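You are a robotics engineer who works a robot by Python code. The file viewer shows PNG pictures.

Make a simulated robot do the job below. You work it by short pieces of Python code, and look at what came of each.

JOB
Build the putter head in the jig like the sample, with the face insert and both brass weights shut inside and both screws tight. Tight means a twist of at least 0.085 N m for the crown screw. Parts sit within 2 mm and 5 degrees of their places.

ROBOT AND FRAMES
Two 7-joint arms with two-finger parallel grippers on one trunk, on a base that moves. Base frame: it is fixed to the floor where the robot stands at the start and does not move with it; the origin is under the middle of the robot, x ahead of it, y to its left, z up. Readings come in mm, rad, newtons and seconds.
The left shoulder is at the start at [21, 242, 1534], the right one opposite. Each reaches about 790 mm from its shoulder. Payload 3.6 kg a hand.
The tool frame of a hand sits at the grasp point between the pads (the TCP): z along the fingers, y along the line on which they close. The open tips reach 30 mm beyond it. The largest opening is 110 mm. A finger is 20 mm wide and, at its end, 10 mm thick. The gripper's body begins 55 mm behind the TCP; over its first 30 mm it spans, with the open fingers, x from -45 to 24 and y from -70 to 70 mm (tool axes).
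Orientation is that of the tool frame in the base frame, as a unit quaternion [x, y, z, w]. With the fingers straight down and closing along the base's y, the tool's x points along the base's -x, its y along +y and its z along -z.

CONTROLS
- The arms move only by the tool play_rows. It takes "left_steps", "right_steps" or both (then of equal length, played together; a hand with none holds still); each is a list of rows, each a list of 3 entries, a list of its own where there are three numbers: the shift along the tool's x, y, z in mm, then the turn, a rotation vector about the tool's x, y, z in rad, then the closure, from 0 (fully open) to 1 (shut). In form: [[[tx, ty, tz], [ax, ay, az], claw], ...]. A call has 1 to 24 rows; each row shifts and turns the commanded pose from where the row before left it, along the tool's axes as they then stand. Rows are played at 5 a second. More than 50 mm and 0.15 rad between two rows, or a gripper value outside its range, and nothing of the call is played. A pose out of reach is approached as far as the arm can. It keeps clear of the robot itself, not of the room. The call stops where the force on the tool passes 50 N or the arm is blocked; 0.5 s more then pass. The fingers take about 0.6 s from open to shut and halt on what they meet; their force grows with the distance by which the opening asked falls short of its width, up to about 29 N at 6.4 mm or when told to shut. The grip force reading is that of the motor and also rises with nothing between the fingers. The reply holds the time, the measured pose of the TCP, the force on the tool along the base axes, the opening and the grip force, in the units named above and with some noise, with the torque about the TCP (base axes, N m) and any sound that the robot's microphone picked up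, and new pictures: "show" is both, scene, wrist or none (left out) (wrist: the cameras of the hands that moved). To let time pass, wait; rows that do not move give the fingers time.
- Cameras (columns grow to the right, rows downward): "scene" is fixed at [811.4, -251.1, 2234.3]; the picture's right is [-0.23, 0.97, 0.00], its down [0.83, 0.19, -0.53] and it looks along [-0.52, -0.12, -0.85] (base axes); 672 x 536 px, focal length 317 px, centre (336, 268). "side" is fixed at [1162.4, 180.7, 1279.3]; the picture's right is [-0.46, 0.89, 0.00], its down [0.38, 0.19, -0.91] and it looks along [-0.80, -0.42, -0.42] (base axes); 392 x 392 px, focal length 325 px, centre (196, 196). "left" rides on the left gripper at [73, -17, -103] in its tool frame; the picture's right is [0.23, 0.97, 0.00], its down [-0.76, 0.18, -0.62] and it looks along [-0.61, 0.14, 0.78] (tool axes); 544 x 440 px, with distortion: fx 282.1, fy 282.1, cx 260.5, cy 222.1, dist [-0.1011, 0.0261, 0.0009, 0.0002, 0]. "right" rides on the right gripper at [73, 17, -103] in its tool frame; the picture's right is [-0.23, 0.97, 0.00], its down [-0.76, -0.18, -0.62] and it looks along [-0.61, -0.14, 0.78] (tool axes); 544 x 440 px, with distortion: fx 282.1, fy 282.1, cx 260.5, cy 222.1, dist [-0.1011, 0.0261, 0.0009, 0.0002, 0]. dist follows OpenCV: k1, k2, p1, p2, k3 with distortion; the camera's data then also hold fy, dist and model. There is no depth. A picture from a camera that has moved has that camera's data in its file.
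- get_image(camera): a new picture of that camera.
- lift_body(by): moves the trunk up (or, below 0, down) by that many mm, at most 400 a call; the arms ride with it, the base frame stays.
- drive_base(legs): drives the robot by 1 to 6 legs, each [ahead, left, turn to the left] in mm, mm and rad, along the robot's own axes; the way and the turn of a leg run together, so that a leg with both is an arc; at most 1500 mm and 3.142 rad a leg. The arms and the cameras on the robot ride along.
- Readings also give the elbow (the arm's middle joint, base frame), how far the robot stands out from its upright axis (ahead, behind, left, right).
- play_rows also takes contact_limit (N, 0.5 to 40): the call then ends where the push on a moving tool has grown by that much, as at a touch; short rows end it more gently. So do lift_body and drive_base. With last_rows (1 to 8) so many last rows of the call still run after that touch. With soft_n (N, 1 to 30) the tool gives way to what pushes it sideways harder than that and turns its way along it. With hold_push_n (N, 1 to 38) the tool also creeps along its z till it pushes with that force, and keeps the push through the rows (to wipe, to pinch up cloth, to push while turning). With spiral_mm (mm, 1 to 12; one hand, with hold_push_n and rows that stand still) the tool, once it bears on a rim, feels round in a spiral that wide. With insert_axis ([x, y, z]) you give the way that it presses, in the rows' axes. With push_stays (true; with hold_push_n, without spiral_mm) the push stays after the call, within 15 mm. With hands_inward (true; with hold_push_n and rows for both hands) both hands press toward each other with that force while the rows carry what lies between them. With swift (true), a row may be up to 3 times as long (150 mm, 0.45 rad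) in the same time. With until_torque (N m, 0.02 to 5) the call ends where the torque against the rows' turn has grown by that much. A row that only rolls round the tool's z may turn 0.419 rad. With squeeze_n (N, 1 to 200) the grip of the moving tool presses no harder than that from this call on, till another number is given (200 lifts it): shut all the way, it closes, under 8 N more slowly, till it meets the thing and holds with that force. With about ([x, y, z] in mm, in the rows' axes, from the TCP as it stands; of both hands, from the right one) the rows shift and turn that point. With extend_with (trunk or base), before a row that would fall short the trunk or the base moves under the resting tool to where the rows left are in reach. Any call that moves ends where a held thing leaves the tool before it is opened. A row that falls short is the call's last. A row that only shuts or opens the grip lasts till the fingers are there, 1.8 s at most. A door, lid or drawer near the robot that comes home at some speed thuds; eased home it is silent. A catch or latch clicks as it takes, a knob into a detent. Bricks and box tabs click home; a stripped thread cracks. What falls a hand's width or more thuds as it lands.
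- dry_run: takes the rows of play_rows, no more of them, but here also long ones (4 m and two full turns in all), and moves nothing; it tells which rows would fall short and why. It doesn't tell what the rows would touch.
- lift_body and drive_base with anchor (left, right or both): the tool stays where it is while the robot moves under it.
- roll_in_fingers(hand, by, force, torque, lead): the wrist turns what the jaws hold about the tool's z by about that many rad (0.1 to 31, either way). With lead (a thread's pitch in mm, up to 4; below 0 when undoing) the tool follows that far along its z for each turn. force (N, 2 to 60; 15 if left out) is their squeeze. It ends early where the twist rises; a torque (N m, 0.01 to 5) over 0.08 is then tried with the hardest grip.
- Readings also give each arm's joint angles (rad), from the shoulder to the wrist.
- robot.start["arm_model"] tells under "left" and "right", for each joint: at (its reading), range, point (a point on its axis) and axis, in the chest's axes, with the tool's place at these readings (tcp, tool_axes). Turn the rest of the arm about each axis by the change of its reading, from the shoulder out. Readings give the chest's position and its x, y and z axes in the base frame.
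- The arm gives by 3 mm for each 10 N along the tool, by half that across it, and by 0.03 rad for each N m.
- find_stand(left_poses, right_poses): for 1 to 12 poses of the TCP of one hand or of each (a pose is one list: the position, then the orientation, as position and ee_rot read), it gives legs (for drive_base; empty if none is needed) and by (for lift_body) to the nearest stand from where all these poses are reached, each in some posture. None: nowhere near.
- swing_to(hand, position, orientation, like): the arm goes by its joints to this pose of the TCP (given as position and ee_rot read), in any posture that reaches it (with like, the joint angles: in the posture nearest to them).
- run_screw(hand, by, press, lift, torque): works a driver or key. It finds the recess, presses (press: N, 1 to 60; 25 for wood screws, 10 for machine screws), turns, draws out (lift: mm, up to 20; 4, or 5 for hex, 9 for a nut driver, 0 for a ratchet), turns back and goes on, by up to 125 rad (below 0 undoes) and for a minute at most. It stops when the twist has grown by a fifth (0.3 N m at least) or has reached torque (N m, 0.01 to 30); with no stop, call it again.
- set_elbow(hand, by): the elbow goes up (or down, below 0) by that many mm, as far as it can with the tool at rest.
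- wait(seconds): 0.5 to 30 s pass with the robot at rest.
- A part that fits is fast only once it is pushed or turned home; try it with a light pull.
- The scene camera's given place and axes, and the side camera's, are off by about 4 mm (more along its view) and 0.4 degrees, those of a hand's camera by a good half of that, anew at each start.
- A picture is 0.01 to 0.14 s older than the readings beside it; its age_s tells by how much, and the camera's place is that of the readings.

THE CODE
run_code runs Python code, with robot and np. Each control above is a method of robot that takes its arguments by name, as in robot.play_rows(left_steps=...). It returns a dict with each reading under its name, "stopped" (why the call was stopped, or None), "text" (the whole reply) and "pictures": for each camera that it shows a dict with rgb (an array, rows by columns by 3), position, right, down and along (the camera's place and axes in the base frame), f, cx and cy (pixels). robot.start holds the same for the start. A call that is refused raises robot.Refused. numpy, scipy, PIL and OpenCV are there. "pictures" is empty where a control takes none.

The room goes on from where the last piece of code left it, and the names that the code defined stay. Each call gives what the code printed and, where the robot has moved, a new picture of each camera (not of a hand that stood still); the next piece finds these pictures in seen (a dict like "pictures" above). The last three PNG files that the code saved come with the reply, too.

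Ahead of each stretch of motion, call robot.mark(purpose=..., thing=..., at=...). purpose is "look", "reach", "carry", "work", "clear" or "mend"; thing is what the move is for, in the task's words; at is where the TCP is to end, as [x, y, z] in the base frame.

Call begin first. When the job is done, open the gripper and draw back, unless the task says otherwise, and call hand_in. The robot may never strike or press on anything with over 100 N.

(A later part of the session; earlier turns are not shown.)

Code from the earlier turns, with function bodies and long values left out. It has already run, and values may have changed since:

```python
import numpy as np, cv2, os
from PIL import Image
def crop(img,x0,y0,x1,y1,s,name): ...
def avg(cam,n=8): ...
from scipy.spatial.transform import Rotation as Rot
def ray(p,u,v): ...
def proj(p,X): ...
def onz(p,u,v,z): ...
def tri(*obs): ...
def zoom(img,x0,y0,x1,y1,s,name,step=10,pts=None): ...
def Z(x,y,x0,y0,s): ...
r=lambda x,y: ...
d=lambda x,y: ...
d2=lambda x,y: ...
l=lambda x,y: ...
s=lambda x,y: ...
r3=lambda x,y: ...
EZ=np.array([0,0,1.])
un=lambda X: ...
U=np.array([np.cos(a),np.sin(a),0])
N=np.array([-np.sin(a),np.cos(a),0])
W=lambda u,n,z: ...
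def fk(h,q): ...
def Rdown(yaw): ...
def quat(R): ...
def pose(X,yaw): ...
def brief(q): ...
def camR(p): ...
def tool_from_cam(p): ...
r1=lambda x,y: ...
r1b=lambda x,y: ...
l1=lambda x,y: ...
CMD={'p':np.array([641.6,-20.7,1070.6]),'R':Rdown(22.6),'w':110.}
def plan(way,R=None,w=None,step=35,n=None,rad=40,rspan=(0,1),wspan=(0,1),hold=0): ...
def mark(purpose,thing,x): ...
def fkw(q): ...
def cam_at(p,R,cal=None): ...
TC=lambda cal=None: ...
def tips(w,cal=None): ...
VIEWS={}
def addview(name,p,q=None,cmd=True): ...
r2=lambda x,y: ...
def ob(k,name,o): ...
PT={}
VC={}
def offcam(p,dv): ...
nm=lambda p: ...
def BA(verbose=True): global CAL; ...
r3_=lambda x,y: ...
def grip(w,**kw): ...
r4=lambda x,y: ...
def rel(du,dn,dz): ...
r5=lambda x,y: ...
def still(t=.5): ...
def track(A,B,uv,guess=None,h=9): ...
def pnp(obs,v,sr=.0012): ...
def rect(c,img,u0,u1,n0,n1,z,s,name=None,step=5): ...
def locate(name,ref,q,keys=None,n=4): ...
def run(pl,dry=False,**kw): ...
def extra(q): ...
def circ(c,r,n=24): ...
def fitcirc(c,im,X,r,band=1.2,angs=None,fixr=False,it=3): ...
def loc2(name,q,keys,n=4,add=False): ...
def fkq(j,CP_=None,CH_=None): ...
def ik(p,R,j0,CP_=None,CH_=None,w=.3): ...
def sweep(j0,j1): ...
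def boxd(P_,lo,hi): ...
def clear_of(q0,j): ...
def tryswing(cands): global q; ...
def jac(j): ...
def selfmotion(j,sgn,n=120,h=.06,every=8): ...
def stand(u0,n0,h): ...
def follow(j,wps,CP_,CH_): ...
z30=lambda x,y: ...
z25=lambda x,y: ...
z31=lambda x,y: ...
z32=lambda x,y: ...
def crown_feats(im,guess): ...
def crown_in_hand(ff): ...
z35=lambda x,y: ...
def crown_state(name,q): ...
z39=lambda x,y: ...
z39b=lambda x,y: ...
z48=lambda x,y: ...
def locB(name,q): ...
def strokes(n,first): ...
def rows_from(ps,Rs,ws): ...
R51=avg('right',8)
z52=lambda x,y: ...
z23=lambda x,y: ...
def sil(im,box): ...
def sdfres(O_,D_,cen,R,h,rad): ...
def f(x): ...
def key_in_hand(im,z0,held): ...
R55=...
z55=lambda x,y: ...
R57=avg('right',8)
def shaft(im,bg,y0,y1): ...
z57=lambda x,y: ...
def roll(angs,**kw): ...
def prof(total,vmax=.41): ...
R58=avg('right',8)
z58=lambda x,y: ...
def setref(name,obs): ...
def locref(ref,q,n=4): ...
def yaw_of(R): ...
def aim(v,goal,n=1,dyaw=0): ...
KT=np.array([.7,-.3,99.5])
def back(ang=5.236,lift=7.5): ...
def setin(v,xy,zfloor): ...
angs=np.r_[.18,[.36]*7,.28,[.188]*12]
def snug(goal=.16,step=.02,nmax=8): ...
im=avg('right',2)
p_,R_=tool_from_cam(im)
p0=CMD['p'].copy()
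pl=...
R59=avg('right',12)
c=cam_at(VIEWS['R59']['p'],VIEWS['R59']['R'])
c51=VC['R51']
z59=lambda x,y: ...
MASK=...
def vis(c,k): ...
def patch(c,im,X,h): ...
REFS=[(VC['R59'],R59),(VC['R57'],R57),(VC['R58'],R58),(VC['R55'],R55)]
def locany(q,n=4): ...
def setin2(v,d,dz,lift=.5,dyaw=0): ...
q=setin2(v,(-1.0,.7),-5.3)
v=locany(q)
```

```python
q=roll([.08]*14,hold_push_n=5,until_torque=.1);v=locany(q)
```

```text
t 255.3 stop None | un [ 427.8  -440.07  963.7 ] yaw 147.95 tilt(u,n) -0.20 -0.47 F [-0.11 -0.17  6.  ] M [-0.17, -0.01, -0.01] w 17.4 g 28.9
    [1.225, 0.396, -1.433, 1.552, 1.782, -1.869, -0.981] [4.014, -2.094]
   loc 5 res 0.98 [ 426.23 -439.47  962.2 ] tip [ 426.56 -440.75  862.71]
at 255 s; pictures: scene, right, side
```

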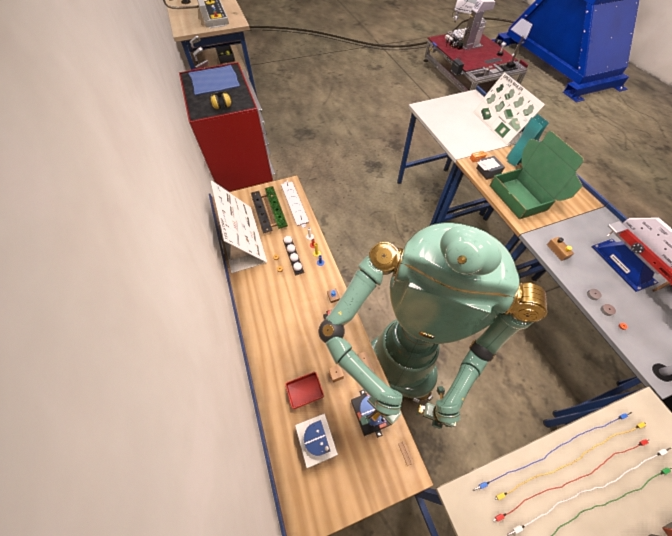

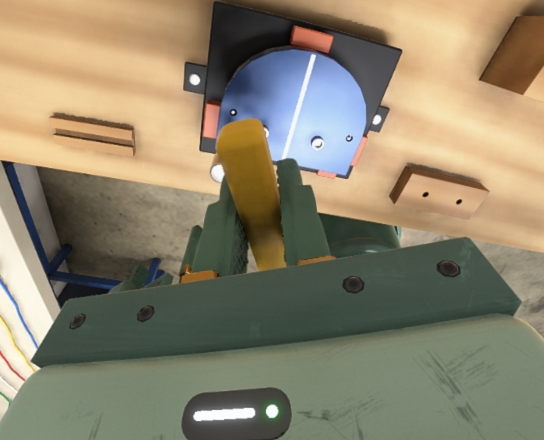

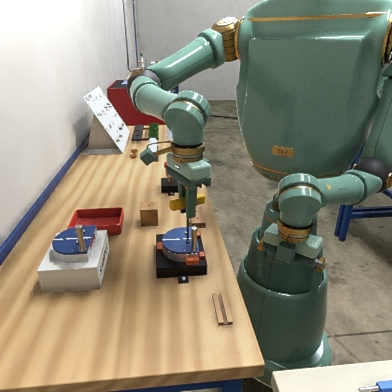

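```python
R60=avg('right',14);c=v['c']
def hexview(c,im,u,n,z,gam=1):
    o=rect(c,im['rgb'],u-7,u+7,n-7,n+7,z,28,step=100).astype(float);return (255*(o/255)**gam).astype(np.uint8)
Image.fromarray(np.hstack([hexview(c,R60,382.1,-440.15,860.5,3),hexview(VC['R59'],R59,382.1,-440.15,860.5,3),hexview(c,R60,426.15,-440.05,863.5,1)])).save('a.png')
D13=avg('side',10);zoom(D13['rgb'],172,212,205,255,20,'b.png',5)
a_=[cv2.resize(x['rgb'][105:175,208:278],None,fx=8,fy=8,interpolation=cv2.INTER_CUBIC) for x in (R58,R60)]
Image.fromarray(np.hstack(a_)).save('c.png')
```

```text
at 255 s; pictures: a.png, b.png, c.png
```

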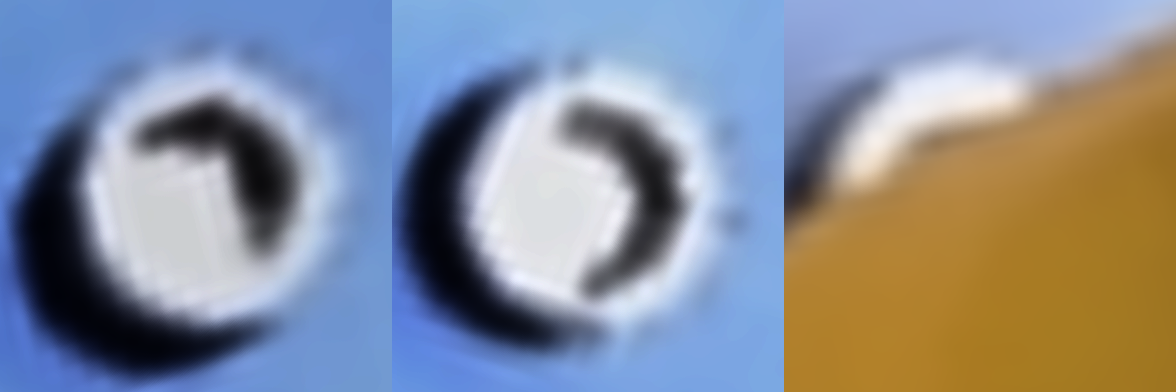

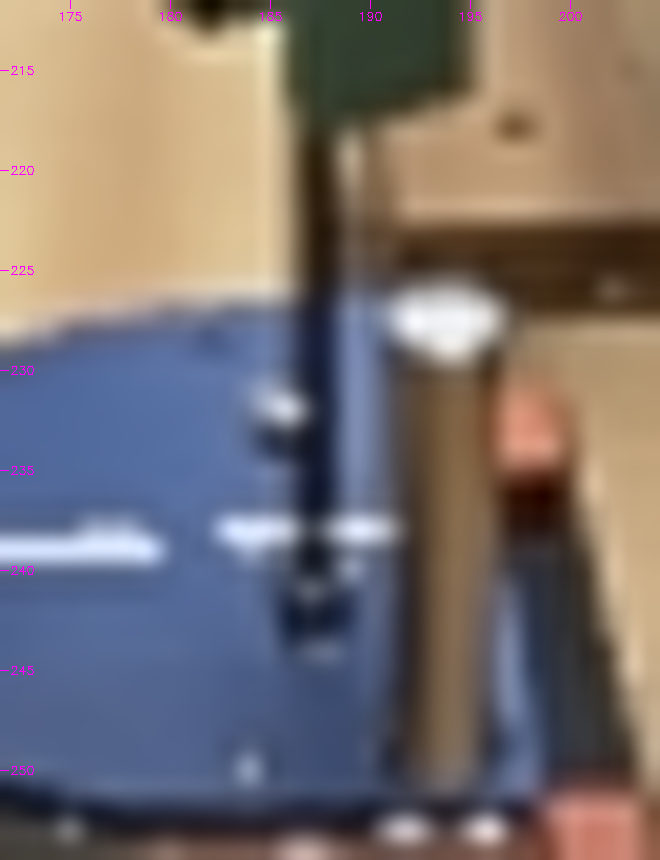

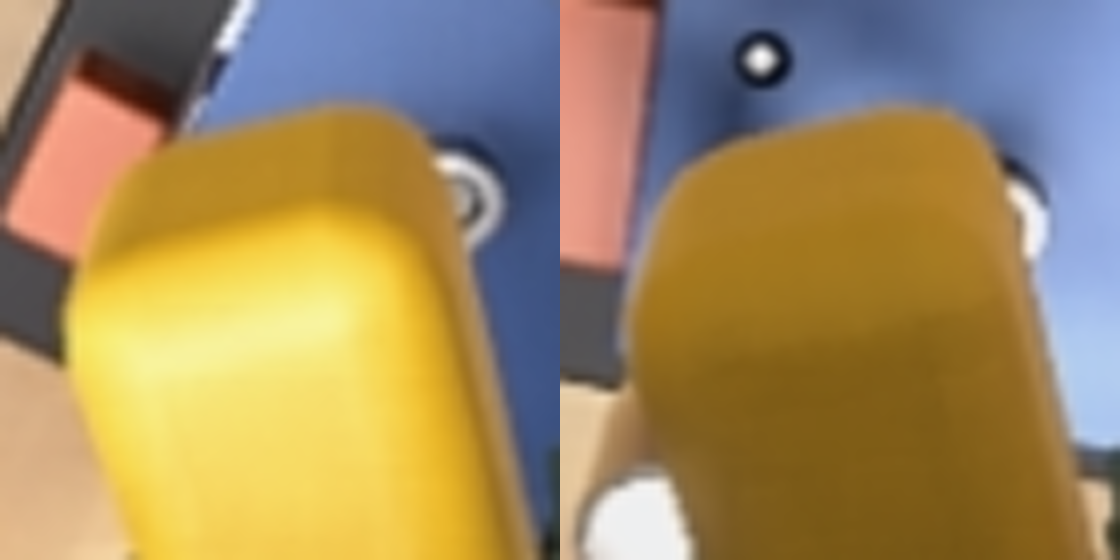

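```python
CMD.update(p=v['pf'].copy(),R=v['Rf'].copy(),w=0)
p0=CMD['p'].copy();R1_=Rdown(yaw_of(v['Rf'])-8);p1=W(426.15,-440.05,v['tip'][2])-R1_@KT
q=run(([p0+EZ*2.2,p1+EZ*2.4,p1+EZ*1,p1-EZ*.5,p1-EZ*2,p1-EZ*3.5],[CMD['R']]+[R1_]*5,[0]*6),contact_limit=7);v=locany(q)
```

```text
t 257.0 stop stopped in row 6 (right hand): the force on the tool changed by as much as was asked; the commanded pose now lies on the row's line, as far along as the tool got | un [ 425.55 -439.67  962.1 ] yaw 139.76 tilt(u,n) 0.30 -0.21 F [ 0.79 -2.44  1.5 ] M [-0.09, -0.09, 0.01] w 17.4 g 29.0
    stopped in row 6 (right hand): the force on the tool changed by as much as was asked; the commanded pose now lies on the row's line, as far along as the tool got
   loc 5 res 0.89 [ 425.   -438.99  962.55] tip [ 426.11 -439.75  863.05]
at 257 s; pictures: scene, right, side
```

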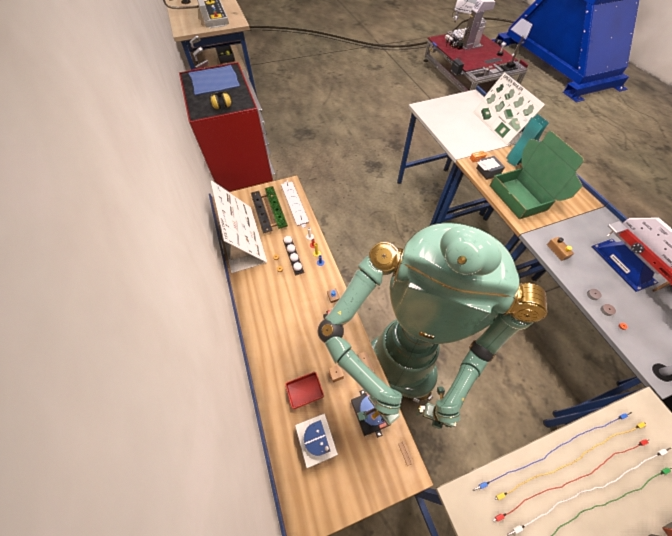

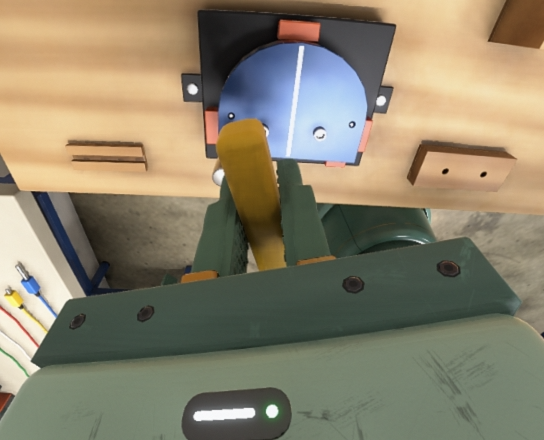

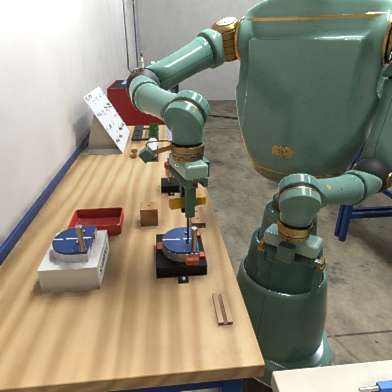

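```python
q=roll([.06]*20,hold_push_n=2,until_torque=.1);v=locany(q)
```

```text
t 261.4 stop None | un [ 426.16 -439.47  961.8 ] yaw 71.04 tilt(u,n) 0.11 0.23 F [-0.46 -1.97  1.3 ] M [-0.14, -0.11, -0.02] w 17.4 g 29.4
    [1.3, 0.41, -1.538, 1.56, 1.803, -1.761, 0.339] [2.793, -3.316]
   loc 3 res 0.31 [ 425.91 -439.38  962.3 ] tip [ 426.08 -439.72  862.79]
at 261 s; pictures: scene, right, side
```

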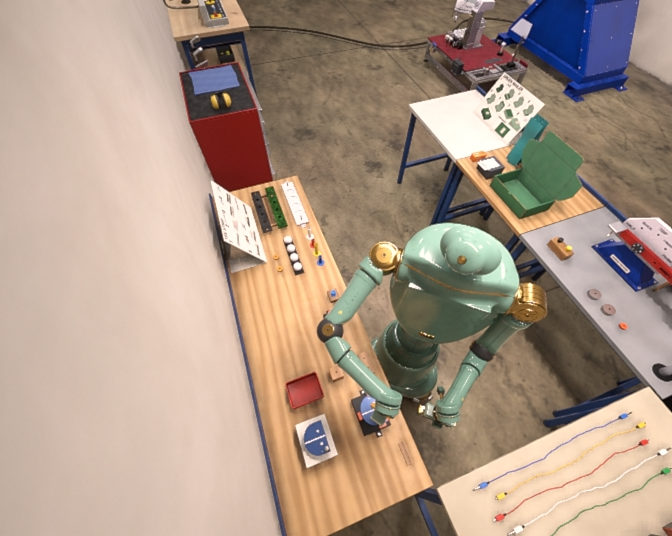

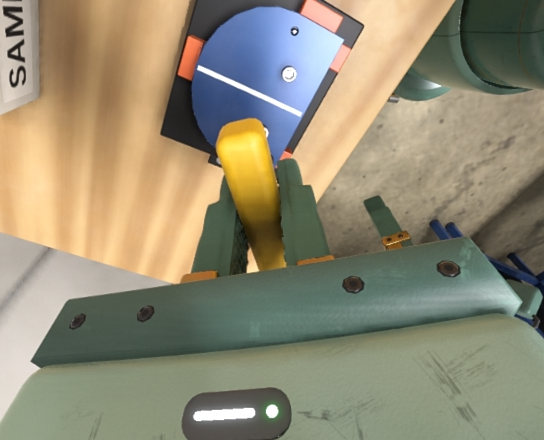

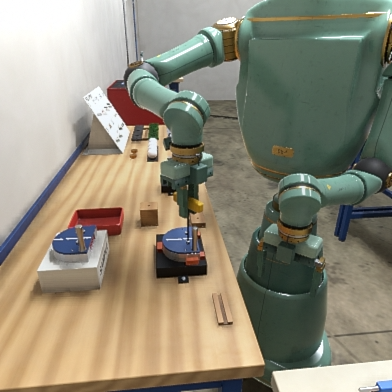

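```python
def retry(v,dy,xy=(426.1,-440.15)):
    CMD.update(p=v['pf'].copy(),R=v['Rf'].copy(),w=0)
    p0=CMD['p'].copy();y0=yaw_of(v['Rf']);R1_=Rdown(y0+dy);p1=W(*xy,v['tip'][2])-R1_@KT
    q=run(([p0+EZ*3,p1+EZ*3.5,p1+EZ*3.5,p1+EZ*3.2],[CMD['R']]+[Rdown(y0+dy*f_) for f_ in(1/3,2/3,1)],[0]*4));v=locany(q)
    e=un(W(*xy,0)-v['tip']);q=setin2(v,e,-7,lift=-.3);return q,locany(q)
q,v=retry(v,-22)
```

```text
t 262.7 stop None | un [ 428.27 -439.55  965.2 ] yaw 48.93 tilt(u,n) -0.23 0.04 F [-0.39  1.22 -0.5 ] M [-0.02, 0.0, -0.02] w 17.4 g 29.3
   loc 1 res 0.2 [ 428.28 -438.27  964.65] tip [ 427.5  -438.72  865.15]
t 264.2 stop stopped in row 5 (right hand): the force on the tool changed by as much as was asked; the commanded pose now lies on the row's line, as far along as the tool got | un [ 425.67 -441.67  964.6 ] yaw 48.93 tilt(u,n) -0.11 0.02 F [ 0.28 -0.66  1.7 ] M [-0.04, -0.05, 0.01] w 17.4 g 29.1
    stopped in row 5 (right hand): the force on the tool changed by as much as was asked; the commanded pose now lies on the row's line, as far along as the tool got
   loc 1 res 0.11 [ 425.79 -440.42  963.5 ] tip [ 425.29 -440.91  864.  ]
at 264 s; pictures: scene, right, side
```

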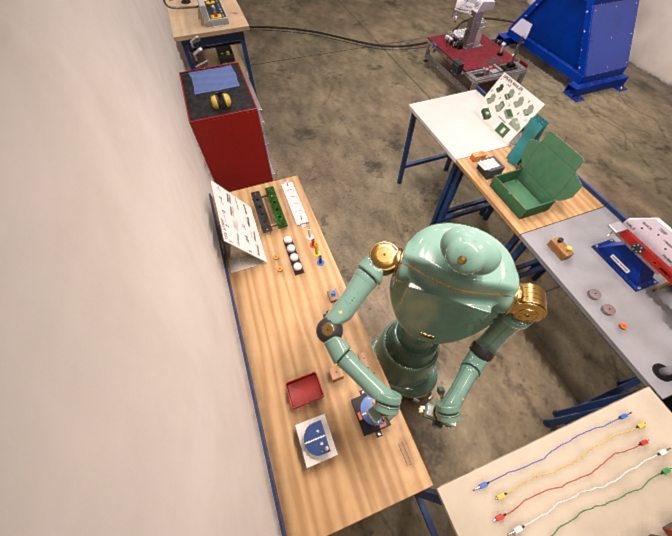

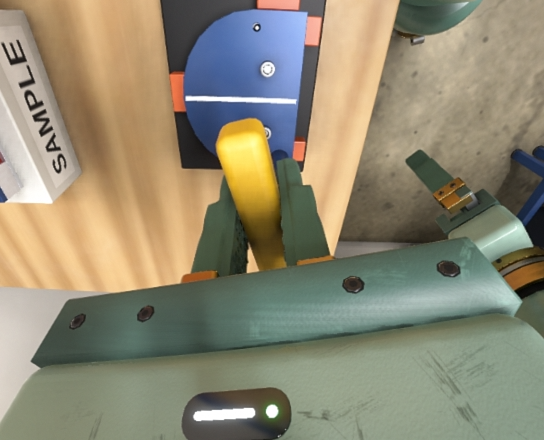

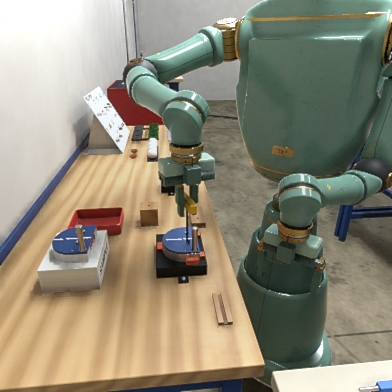

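```python
q=run(([CMD['p']]*3,[CMD['R']]*3,[0]*3),hold_push_n=8,spiral_mm=2.5);v=locany(q)
R61=avg('right',10)
Image.fromarray(np.hstack([hexview(v['c'],R61,382.1,-440.15,860.5,2),hexview(v['c'],R61,426.15,-440.05,863.5,1)])).save('a.png')
```

```text
t 281.2 stop None | un [ 424.92 -440.81  960.  ] yaw 47.80 tilt(u,n) -0.04 -0.23 F [3.82 1.79 6.8 ] M [0.31, -0.2, 0.02] w 17.4 g 29.1
    right_mean force: [0.69, 0.2, 7.17]
    the right tool went since the first touch: [-0.4, 0.6, -4.4]
   loc 1 res 0.18 [ 426.08 -438.51  959.61] tip [ 425.25 -439.37  860.11]
at 281 s; pictures: scene, right, side, a.png
```

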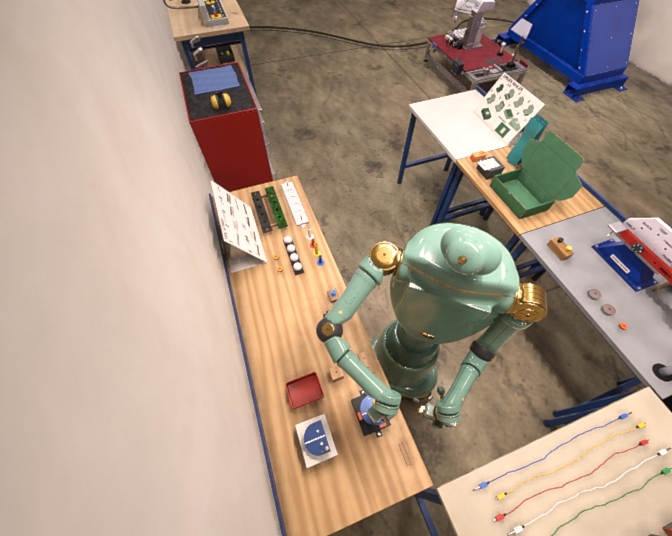

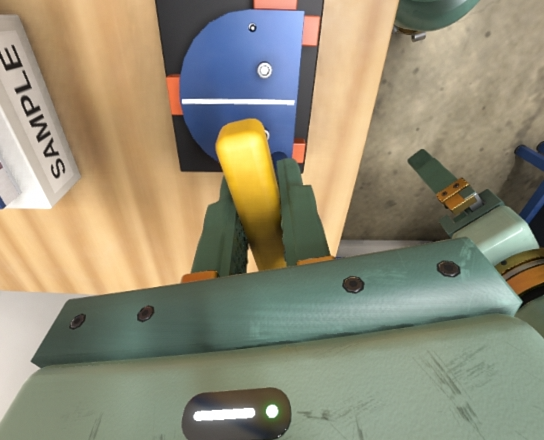

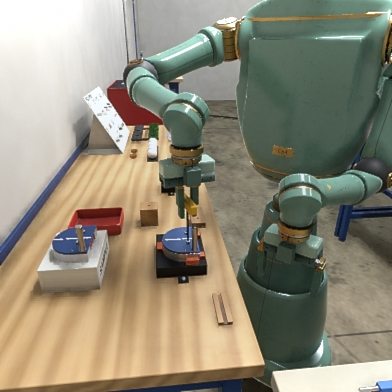

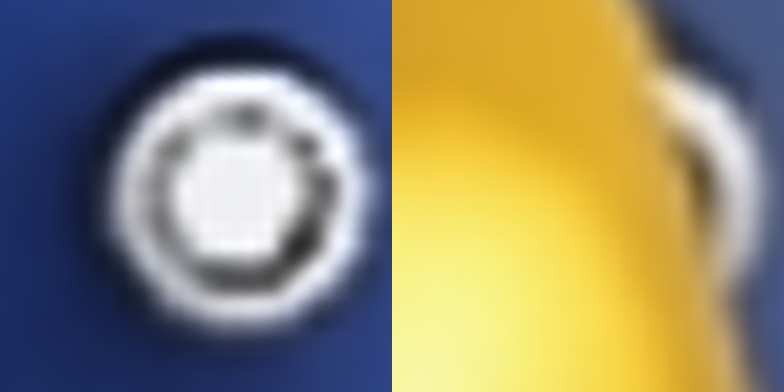

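```python
CMD['R']=v['Rf'].copy()
sh=(CMD['R'].T@W(1.2,.5,0)).tolist()
rows=[[sh,[0,0,.12],1.0]]+[[[0,0,0],[0,0,float(a_)],1.0] for a_ in prof(1.55,.36)]
q=robot.play_rows(right_steps=rows,about=KT.tolist(),hold_push_n=6,until_torque=.1);brief(q);extra(q);v=locany(q)
if not q['stopped']:
    zf=v['tip'][2]
    q=back(lift=8.5);v=locany(q)
    q=setin(v,(426.15,-440.05),zf);v=locany(q)
```

```text
t 283.1 stop None | un [ 425.86 -441.19  959.3 ] yaw -46.67 tilt(u,n) -0.28 0.64 F [2.29 2.2  5.3 ] M [0.31, -0.05, 0.0] w 17.4 g 28.8
   loc 5 res 0.45 [ 425.67 -440.7   959.76] tip [ 424.65 -439.05  860.28]
t 286.7 stop None | un [ 423.63 -443.31  963.9 ] yaw -104.95 tilt(u,n) -1.03 -0.07 F [-0.47  0.55 -0.9 ] M [-0.02, 0.01, -0.01] w 17.4 g 28.8
    [1.143, 0.384, -1.306, 1.546, 1.78, -2.005, -2.826]
   loc 4 res 1.12 [ 423.37 -443.26  964.97] tip [ 421.76 -442.81  865.48]
t 288.1 stop None | un [ 426.44 -439.06  958.6 ] yaw -104.54 tilt(u,n) 0.46 0.03 F [ 0.33  0.5  -0.8 ] M [0.03, 0.06, 0.02] w 17.4 g 28.7
   loc 4 res 0.96 [ 424.36 -439.46  959.18] tip [ 425.33 -438.89  859.69]
at 288 s; pictures: scene, right, side
```

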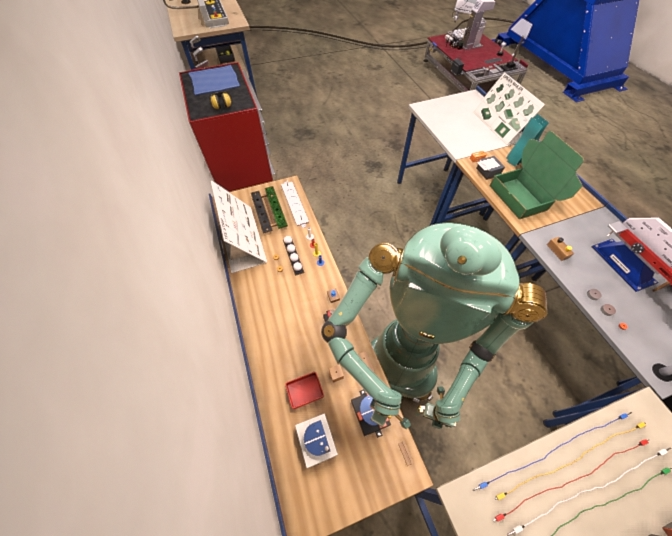

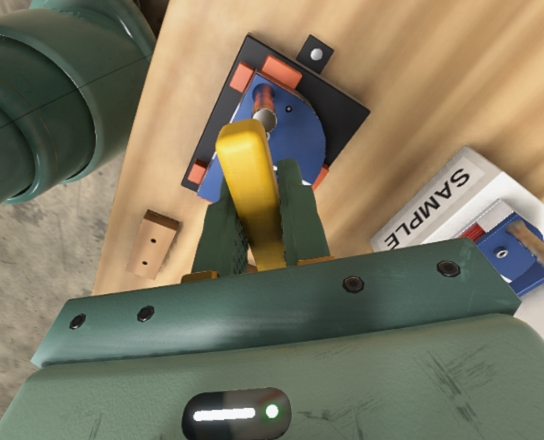

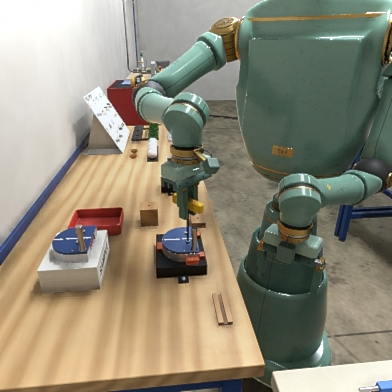

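```python
q=roll(prof(5.236,.36),hold_push_n=6,until_torque=.1);v=locany(q)
if not q['stopped']:
    zf=v['tip'][2]
    q=back(lift=8.5);v=locany(q)
    q=setin(v,(425.8,-439.7),zf);v=locany(q)
```

```text
t 291.7 stop None | un [ 426.63 -438.58  957.2 ] yaw -44.56 tilt(u,n) 0.09 0.06 F [-1.63 -0.48  3.2 ] M [-0.08, 0.1, 0.01] w 17.4 g 29.1
    [1.372, 0.405, -1.653, 1.548, 1.822, -1.651, 2.321] [0.698, -5.411]
   loc 4 res 0.66 [ 426.16 -439.66  958.96] tip [ 425.88 -439.12  859.46]
t 295.4 stop None | un [ 426.42 -441.08  965.7 ] yaw -103.07 tilt(u,n) 0.10 0.12 F [-0.13 -0.75  0.  ] M [-0.01, 0.0, -0.03] w 17.4 g 29.1
    [1.112, 0.382, -1.265, 1.559, 1.751, -2.012, -2.862]
   loc 4 res 0.91 [ 425.32 -440.62  964.72] tip [ 425.93 -439.71  865.22]
t 296.7 stop None | un [ 426.35 -438.64  959.6 ] yaw -103.16 tilt(u,n) 0.12 -0.10 F [ 0.89 -0.11  0.1 ] M [0.06, 0.08, 0.0] w 17.4 g 28.7
   loc 4 res 1.14 [ 425.75 -439.46  958.65] tip [ 426.14 -439.18  859.15]
at 297 s; pictures: scene, side
```

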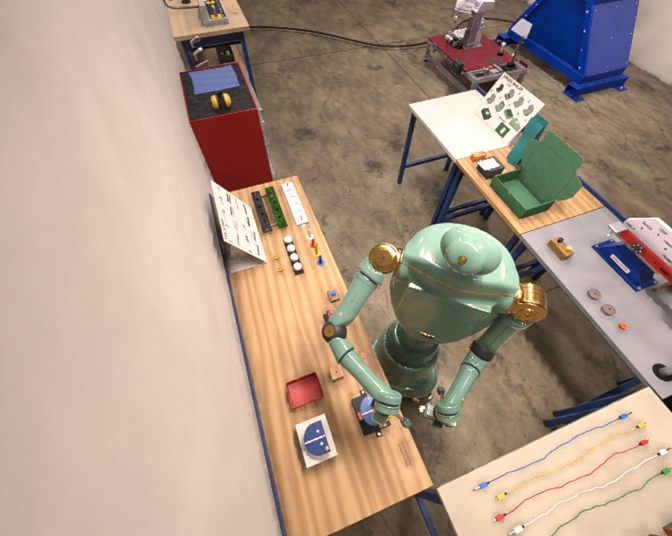

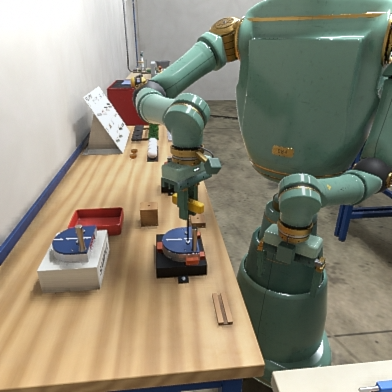

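```python
q=roll(angs,hold_push_n=6,until_torque=.1);v=locany(q)
if not q['stopped']:
    zf=v['tip'][2]
    q=back(lift=8.5);v=locany(q)
    q=setin(v,(425.9,-439.6),zf);v=locany(q)
```

```text
t 301.3 stop None | un [ 427.07 -439.36  958.1 ] yaw -42.92 tilt(u,n) -0.08 -0.48 F [-1.84  1.21  7.4 ] M [-0.1, 0.15, 0.03] w 17.4 g 29.2
    [1.368, 0.396, -1.651, 1.545, 1.815, -1.66, 2.304] [0.698, -5.411]
   loc 5 res 0.72 [ 426.93 -439.19  958.16] tip [ 426.2  -439.35  858.66]
t 305.0 stop None | un [ 425.6 -438.5  963.4] yaw -101.28 tilt(u,n) -0.09 -0.24 F [ 0.03 -0.14  0.3 ] M [-0.03, 0.02, 0.01] w 17.4 g 28.9
    [1.112, 0.377, -1.272, 1.56, 1.745, -2.019, -2.882]
   loc 4 res 0.71 [ 424.73 -439.5   963.52] tip [ 425.01 -439.56  864.02]
t 306.2 stop None | un [ 427.08 -440.08  957.9 ] yaw -101.45 tilt(u,n) 0.09 0.24 F [0.36 0.72 0.  ] M [0.03, 0.03, 0.01] w 17.4 g 29.0
   loc 4 res 1.07 [ 425.97 -440.26  957.63] tip [ 426.39 -439.13  858.14]
at 306 s; pictures: scene, side
```

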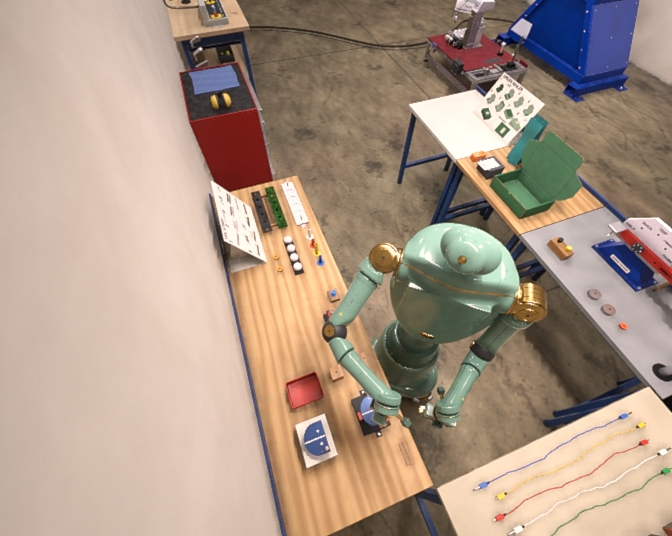

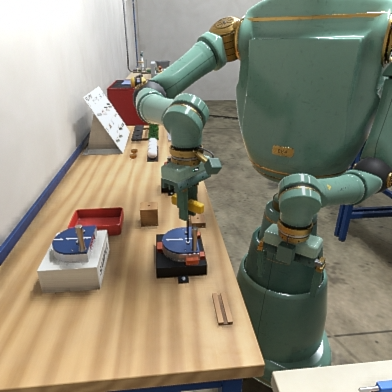

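```python
q=roll([.125]*24,hold_push_n=6,until_torque=.1)
if not q['stopped']:q=roll([.112]*24,hold_push_n=6,until_torque=.1)
v=locany(q)
```

```text
t 311.4 stop None | un [ 426.41 -440.36  957.3 ] yaw 87.08 tilt(u,n) 0.25 -0.07 F [-0.63 -1.5   5.6 ] M [-0.18, -0.04, 0.01] w 17.4 g 28.9
    [1.237, 0.401, -1.47, 1.548, 1.766, -1.81, 0.058] [2.967, -2.967]
t 316.6 stop None | un [ 426.77 -440.36  956.9 ] yaw -67.25 tilt(u,n) 0.21 0.09 F [-0.25  0.17  5.7 ] M [-0.05, 0.07, -0.02] w 17.4 g 29.0
    [1.389, 0.4, -1.684, 1.541, 1.822, -1.618, 2.707] [0.349, -5.76]
   loc 4 res 0.68 [ 426.9  -441.01  956.03] tip [ 426.9  -440.13  856.53]
at 317 s; pictures: scene, right, side
```

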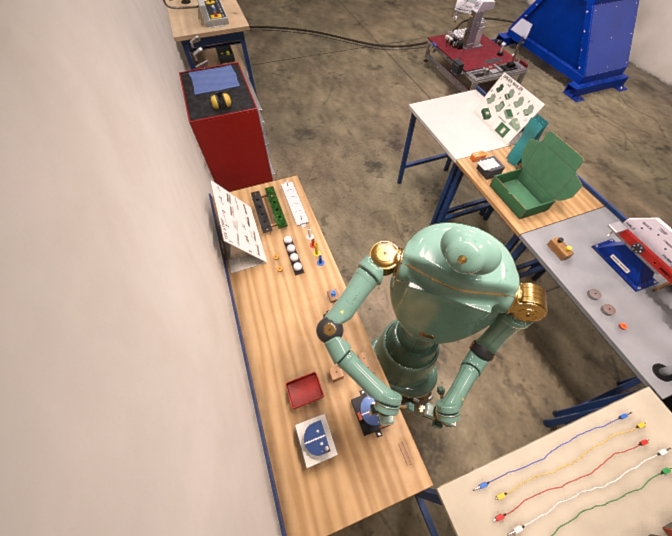

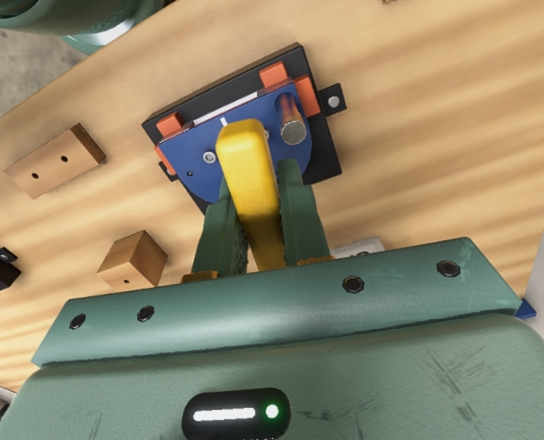

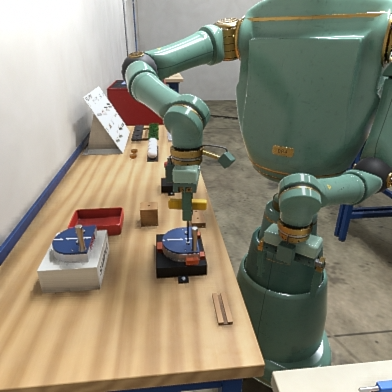

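```python
q=back(ang=np.pi,lift=8.5);v=locany(q)
q=setin(v,(426.1,-440.0),857.3);v=locany(q)
if v['tip'][2]<858.6:
    q=roll([.09]*24,hold_push_n=6,until_torque=.1)
D14=avg('side',10);zoom(D14['rgb'],172,212,205,255,20,'b.png',5)
```

```text
t 319.2 stop None | un [ 427.35 -438.94  962.9 ] yaw 114.50 tilt(u,n) -0.21 -0.09 F [-0.5  -0.03 -0.8 ] M [-0.01, -0.01, -0.01] w 17.4 g 29.2
    [1.232, 0.396, -1.443, 1.548, 1.784, -1.854, -0.403]
   loc 5 res 0.48 [ 427.27 -438.59  962.92] tip [ 427.34 -439.27  863.42]
t 320.6 stop None | un [ 425.88 -439.89  956.8 ] yaw 114.59 tilt(u,n) 0.51 -0.02 F [ 1.17 -0.05  3.4 ] M [0.05, -0.13, -0.02] w 17.4 g 29.3
   loc 5 res 0.48 [ 425.09 -439.4   956.27] tip [ 426.21 -439.89  856.77]
t 325.1 stop stopped in row 20 (right hand): the torque grew by the amount asked; the commanded pose is now the measured one | un [ 426.05 -440.    956.6 ] yaw 18.41 tilt(u,n) 0.61 0.23 F [-0.03  0.86  1.8 ] M [0.04, -0.05, 0.0] w 17.4 g 28.9
    stopped in row 20 (right hand): the torque grew by the amount asked; the commanded pose is now the measured one
    [1.302, 0.41, -1.562, 1.553, 1.787, -1.719, 1.236] [1.745, -4.189]
at 325 s; pictures: scene, right, side, b.png
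```

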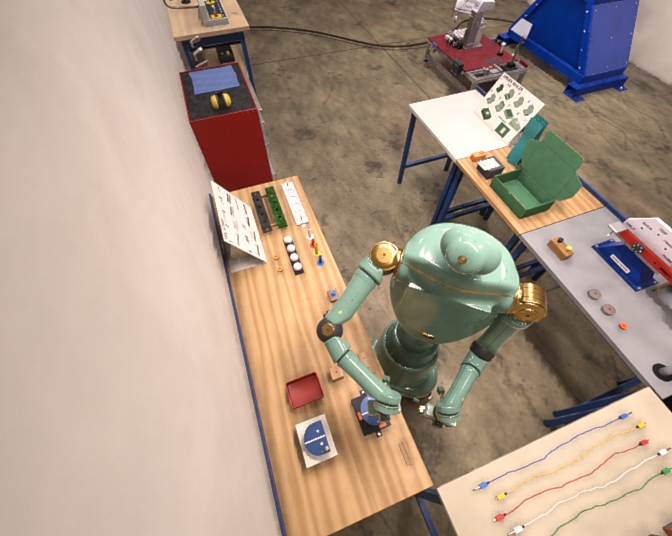

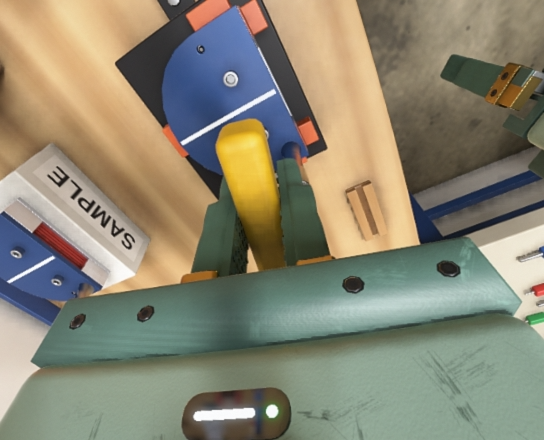

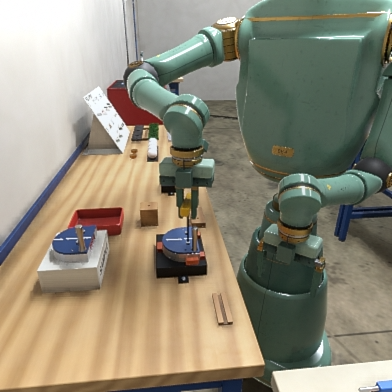

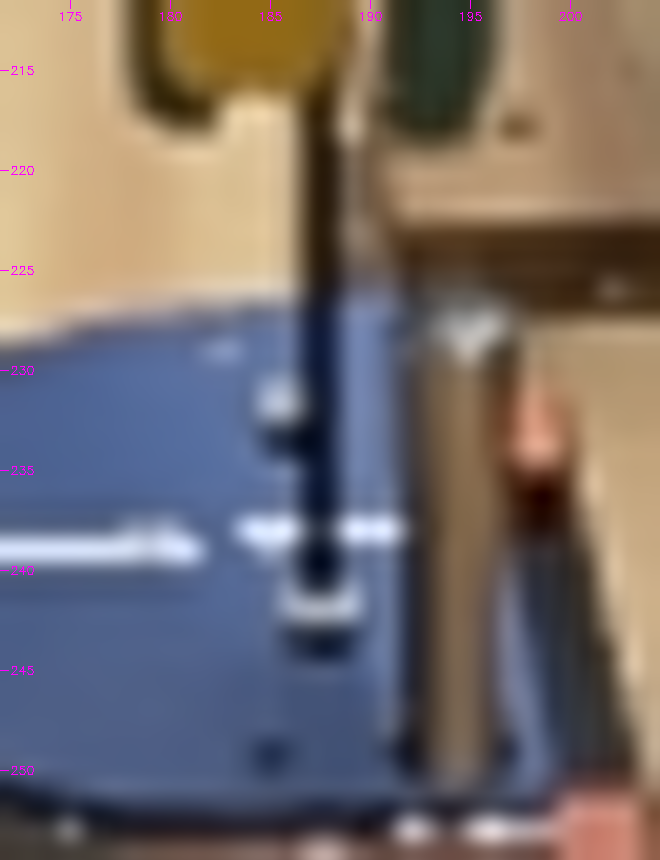

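```python
q=snug(step=.05,nmax=1)
if q['right_moment'][2]<.16:q=snug()
```

```text
t 325.8 stop None | un [ 425.03 -440.28  957.3 ] yaw 15.87 tilt(u,n) 0.25 0.26 F [-0.34  0.58  2.  ] M [0.0, 0.05, 0.1] w 17.4 g 28.4
t 326.4 stop None | un [ 426.28 -441.47  957.6 ] yaw 14.36 tilt(u,n) 0.26 0.00 F [ 1.22  0.03 -1.3 ] M [-0.06, -0.06, 0.12] w 17.4 g 29.5
t 326.9 stop None | un [ 426.75 -441.3   957.6 ] yaw 13.67 tilt(u,n) -0.10 0.05 F [-0.77 -0.81 -1.7 ] M [-0.06, 0.02, 0.14] w 17.4 g 29.2
t 327.5 stop None | un [ 426.17 -441.28  957.6 ] yaw 12.17 tilt(u,n) 0.46 -0.11 F [-0.3  -1.36 -3.2 ] M [-0.11, 0.05, 0.17] w 17.4 g 29.0
at 328 s; pictures: scene, right, side
```

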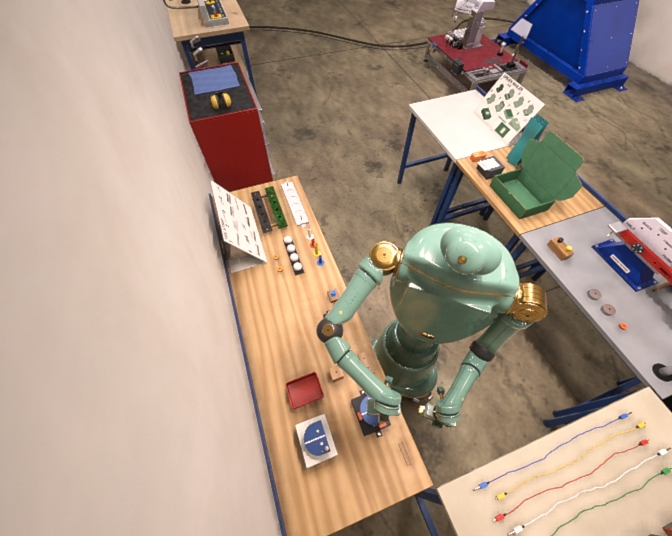

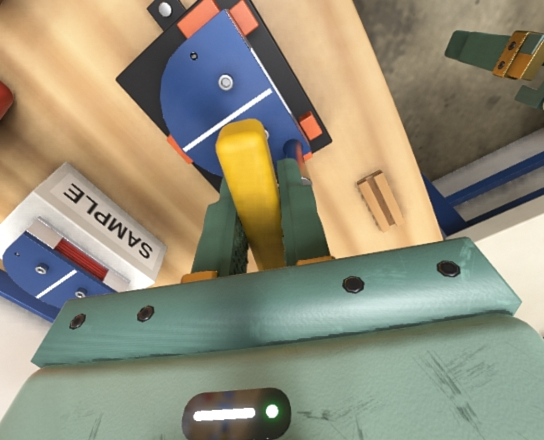

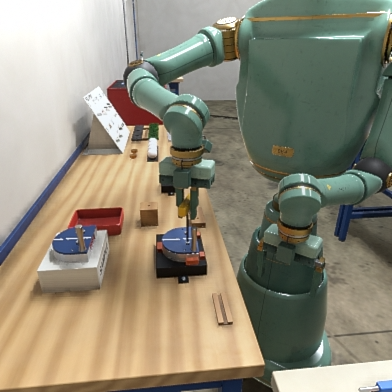

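```python
im=avg('right',2);p_,R_=tool_from_cam(im);CMD.update(p=(p_+np.array(q['right_position']))/2,R=R_,w=0)
KH=W(214.85,-536.65,853.3);Rk=Rdown(33.6);tg=KH+EZ*5-Rk@KT
mark('carry','hex key',tuple(un(tg)))
p0=CMD['p'].copy();R0_=CMD['R'].copy();Ru=R0_@Rot.from_rotvec([0,0,-.05]).as_matrix()
CMD.update(p=p0+EZ*9,R=Ru)
x=un(p0);pl=plan([(x[0]-5,x[1]-2,985),tuple(un(tg+EZ*25)),tuple(un(tg))],R=Rk,rad=30,rspan=(.1,.85),step=30)
CMD.update(p=p0,R=R0_)
q=run(([p0+EZ*1,p0+EZ*9]+pl[0],[Ru,Ru]+pl[1],[0,0]+pl[2]))
R62=avg('right',8);addview('R62',R62,q,False);c=cam_at(VIEWS['R62']['p'],VIEWS['R62']['R'])
zoom(R62['rgb'],200,60,440,260,5,'a.png',pts=proj(c,[PT[k] for k in ['kb_mp','kb_pp','kb_pm','jigbolt','jigA','blk1','blk2']]+[KH]))
D15=avg('side',10);zoom(D15['rgb'],130,180,215,260,12,'b.png',5)
```

```text
t 330.7 stop None | un [ 216.37 -533.64  957.4 ] yaw 33.46 tilt(u,n) -0.44 0.13 F [-0.3  -0.64 -0.3 ] M [0.02, -0.03, 0.0] w 17.4 g 29.1
at 331 s; pictures: scene, right, side, a.png, b.png
```

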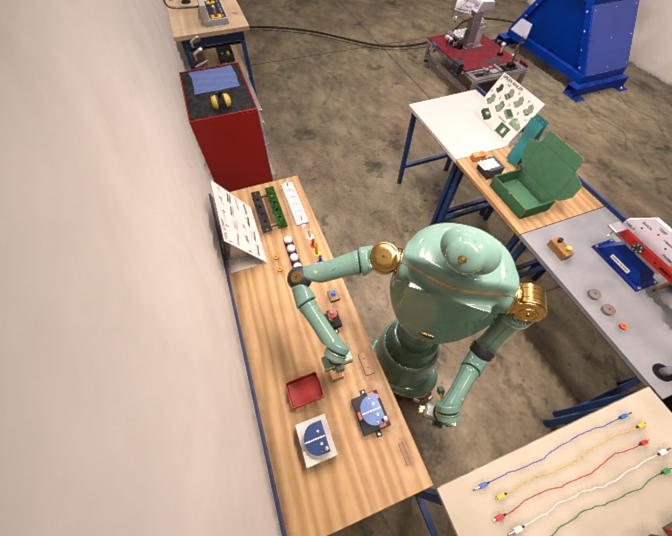

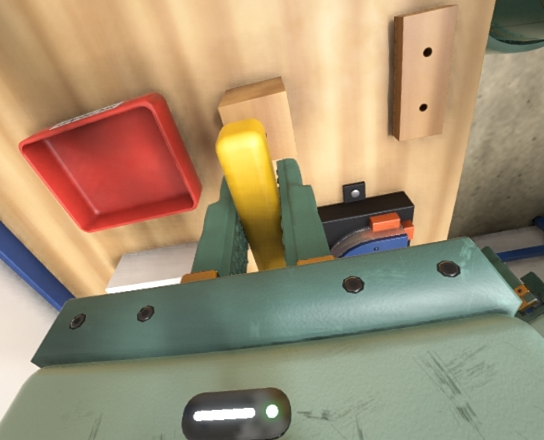

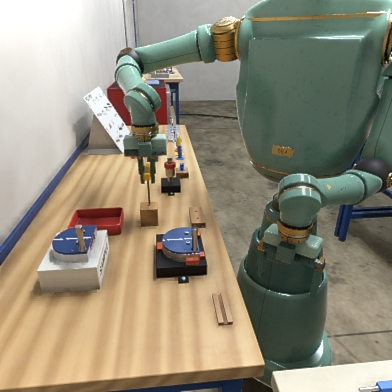

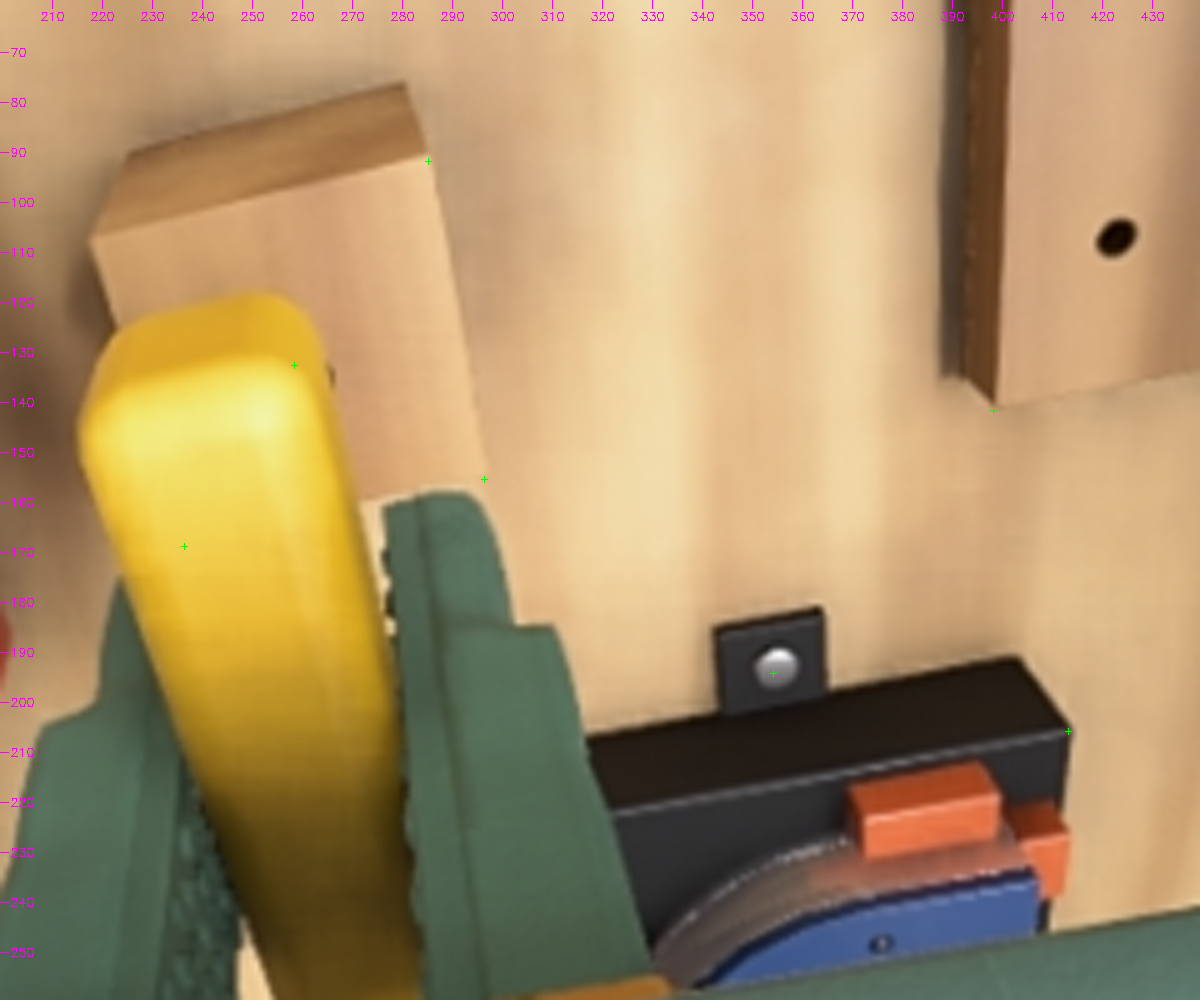

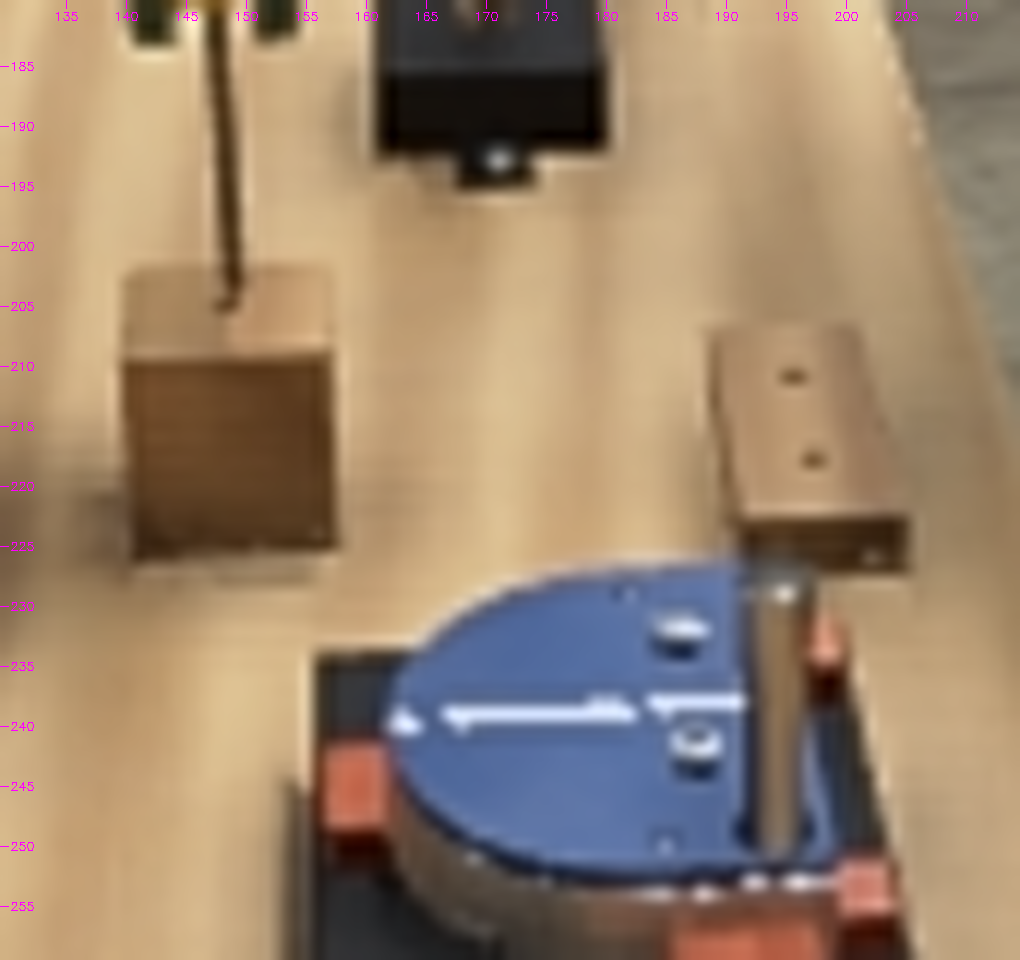

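```python
z62=lambda x,y:np.array(Z(x,y,200,60,5))
PT['kb_mm']=PT['kb_mp']+PT['kb_pm']-PT['kb_pp']
v=setref('R62',[('kb_mp',z62(430,154)),('kb_mm',z62(88,240)),('jigbolt',z62(777,669)),('jigA',z62(1070,727)),('blk1',z62(998,406))]);v['tip']=v['pf']+v['Rf']@KT;print(un(v['tip']))
print(proj(TC(),[KT+[0,2.7,0]]))
mark('carry','hex key',(215.4,-536.3,903))
q=aim(v,KH+EZ*2.5);v=locref('R62',q)
e=un(KH-v['tip']);q=setin2(v,e*.8,e[2]-6,lift=-.3);v=locref('R62',q)
```

```text
[('kb_mp', array([-0.1,  0.1])), ('kb_mm', array([ 0.2, -0.1])), ('jigbolt', array([-0.3,  0.1])), ('jigA', array([0.3, 0.2])), ('blk1', array([-0.3, -0.1]))]
[ 214.76 -534.48  856.49]
[[264.99 131.55]]
t 331.2 stop None | un [ 214.98 -537.39  956.6 ] yaw 33.35 tilt(u,n) 0.11 -0.03 F [ 0.86  0.39 -0.2 ] M [0.04, -0.01, 0.02] w 17.4 g 29.1
   loc 5 [ 215.4  -536.55  954.97] tip [ 215.04 -536.9   855.47]
t 332.6 stop None | un [ 215.01 -537.53  947.8 ] yaw 33.46 tilt(u,n) 0.11 -0.03 F [-0.86 -0.03 -0.8 ] M [0.04, 0.05, 0.02] w 17.4 g 29.0
   loc 5 [ 215.56 -536.92  946.73] tip [ 214.99 -537.18  847.23]
at 333 s; pictures: scene, right, side
```

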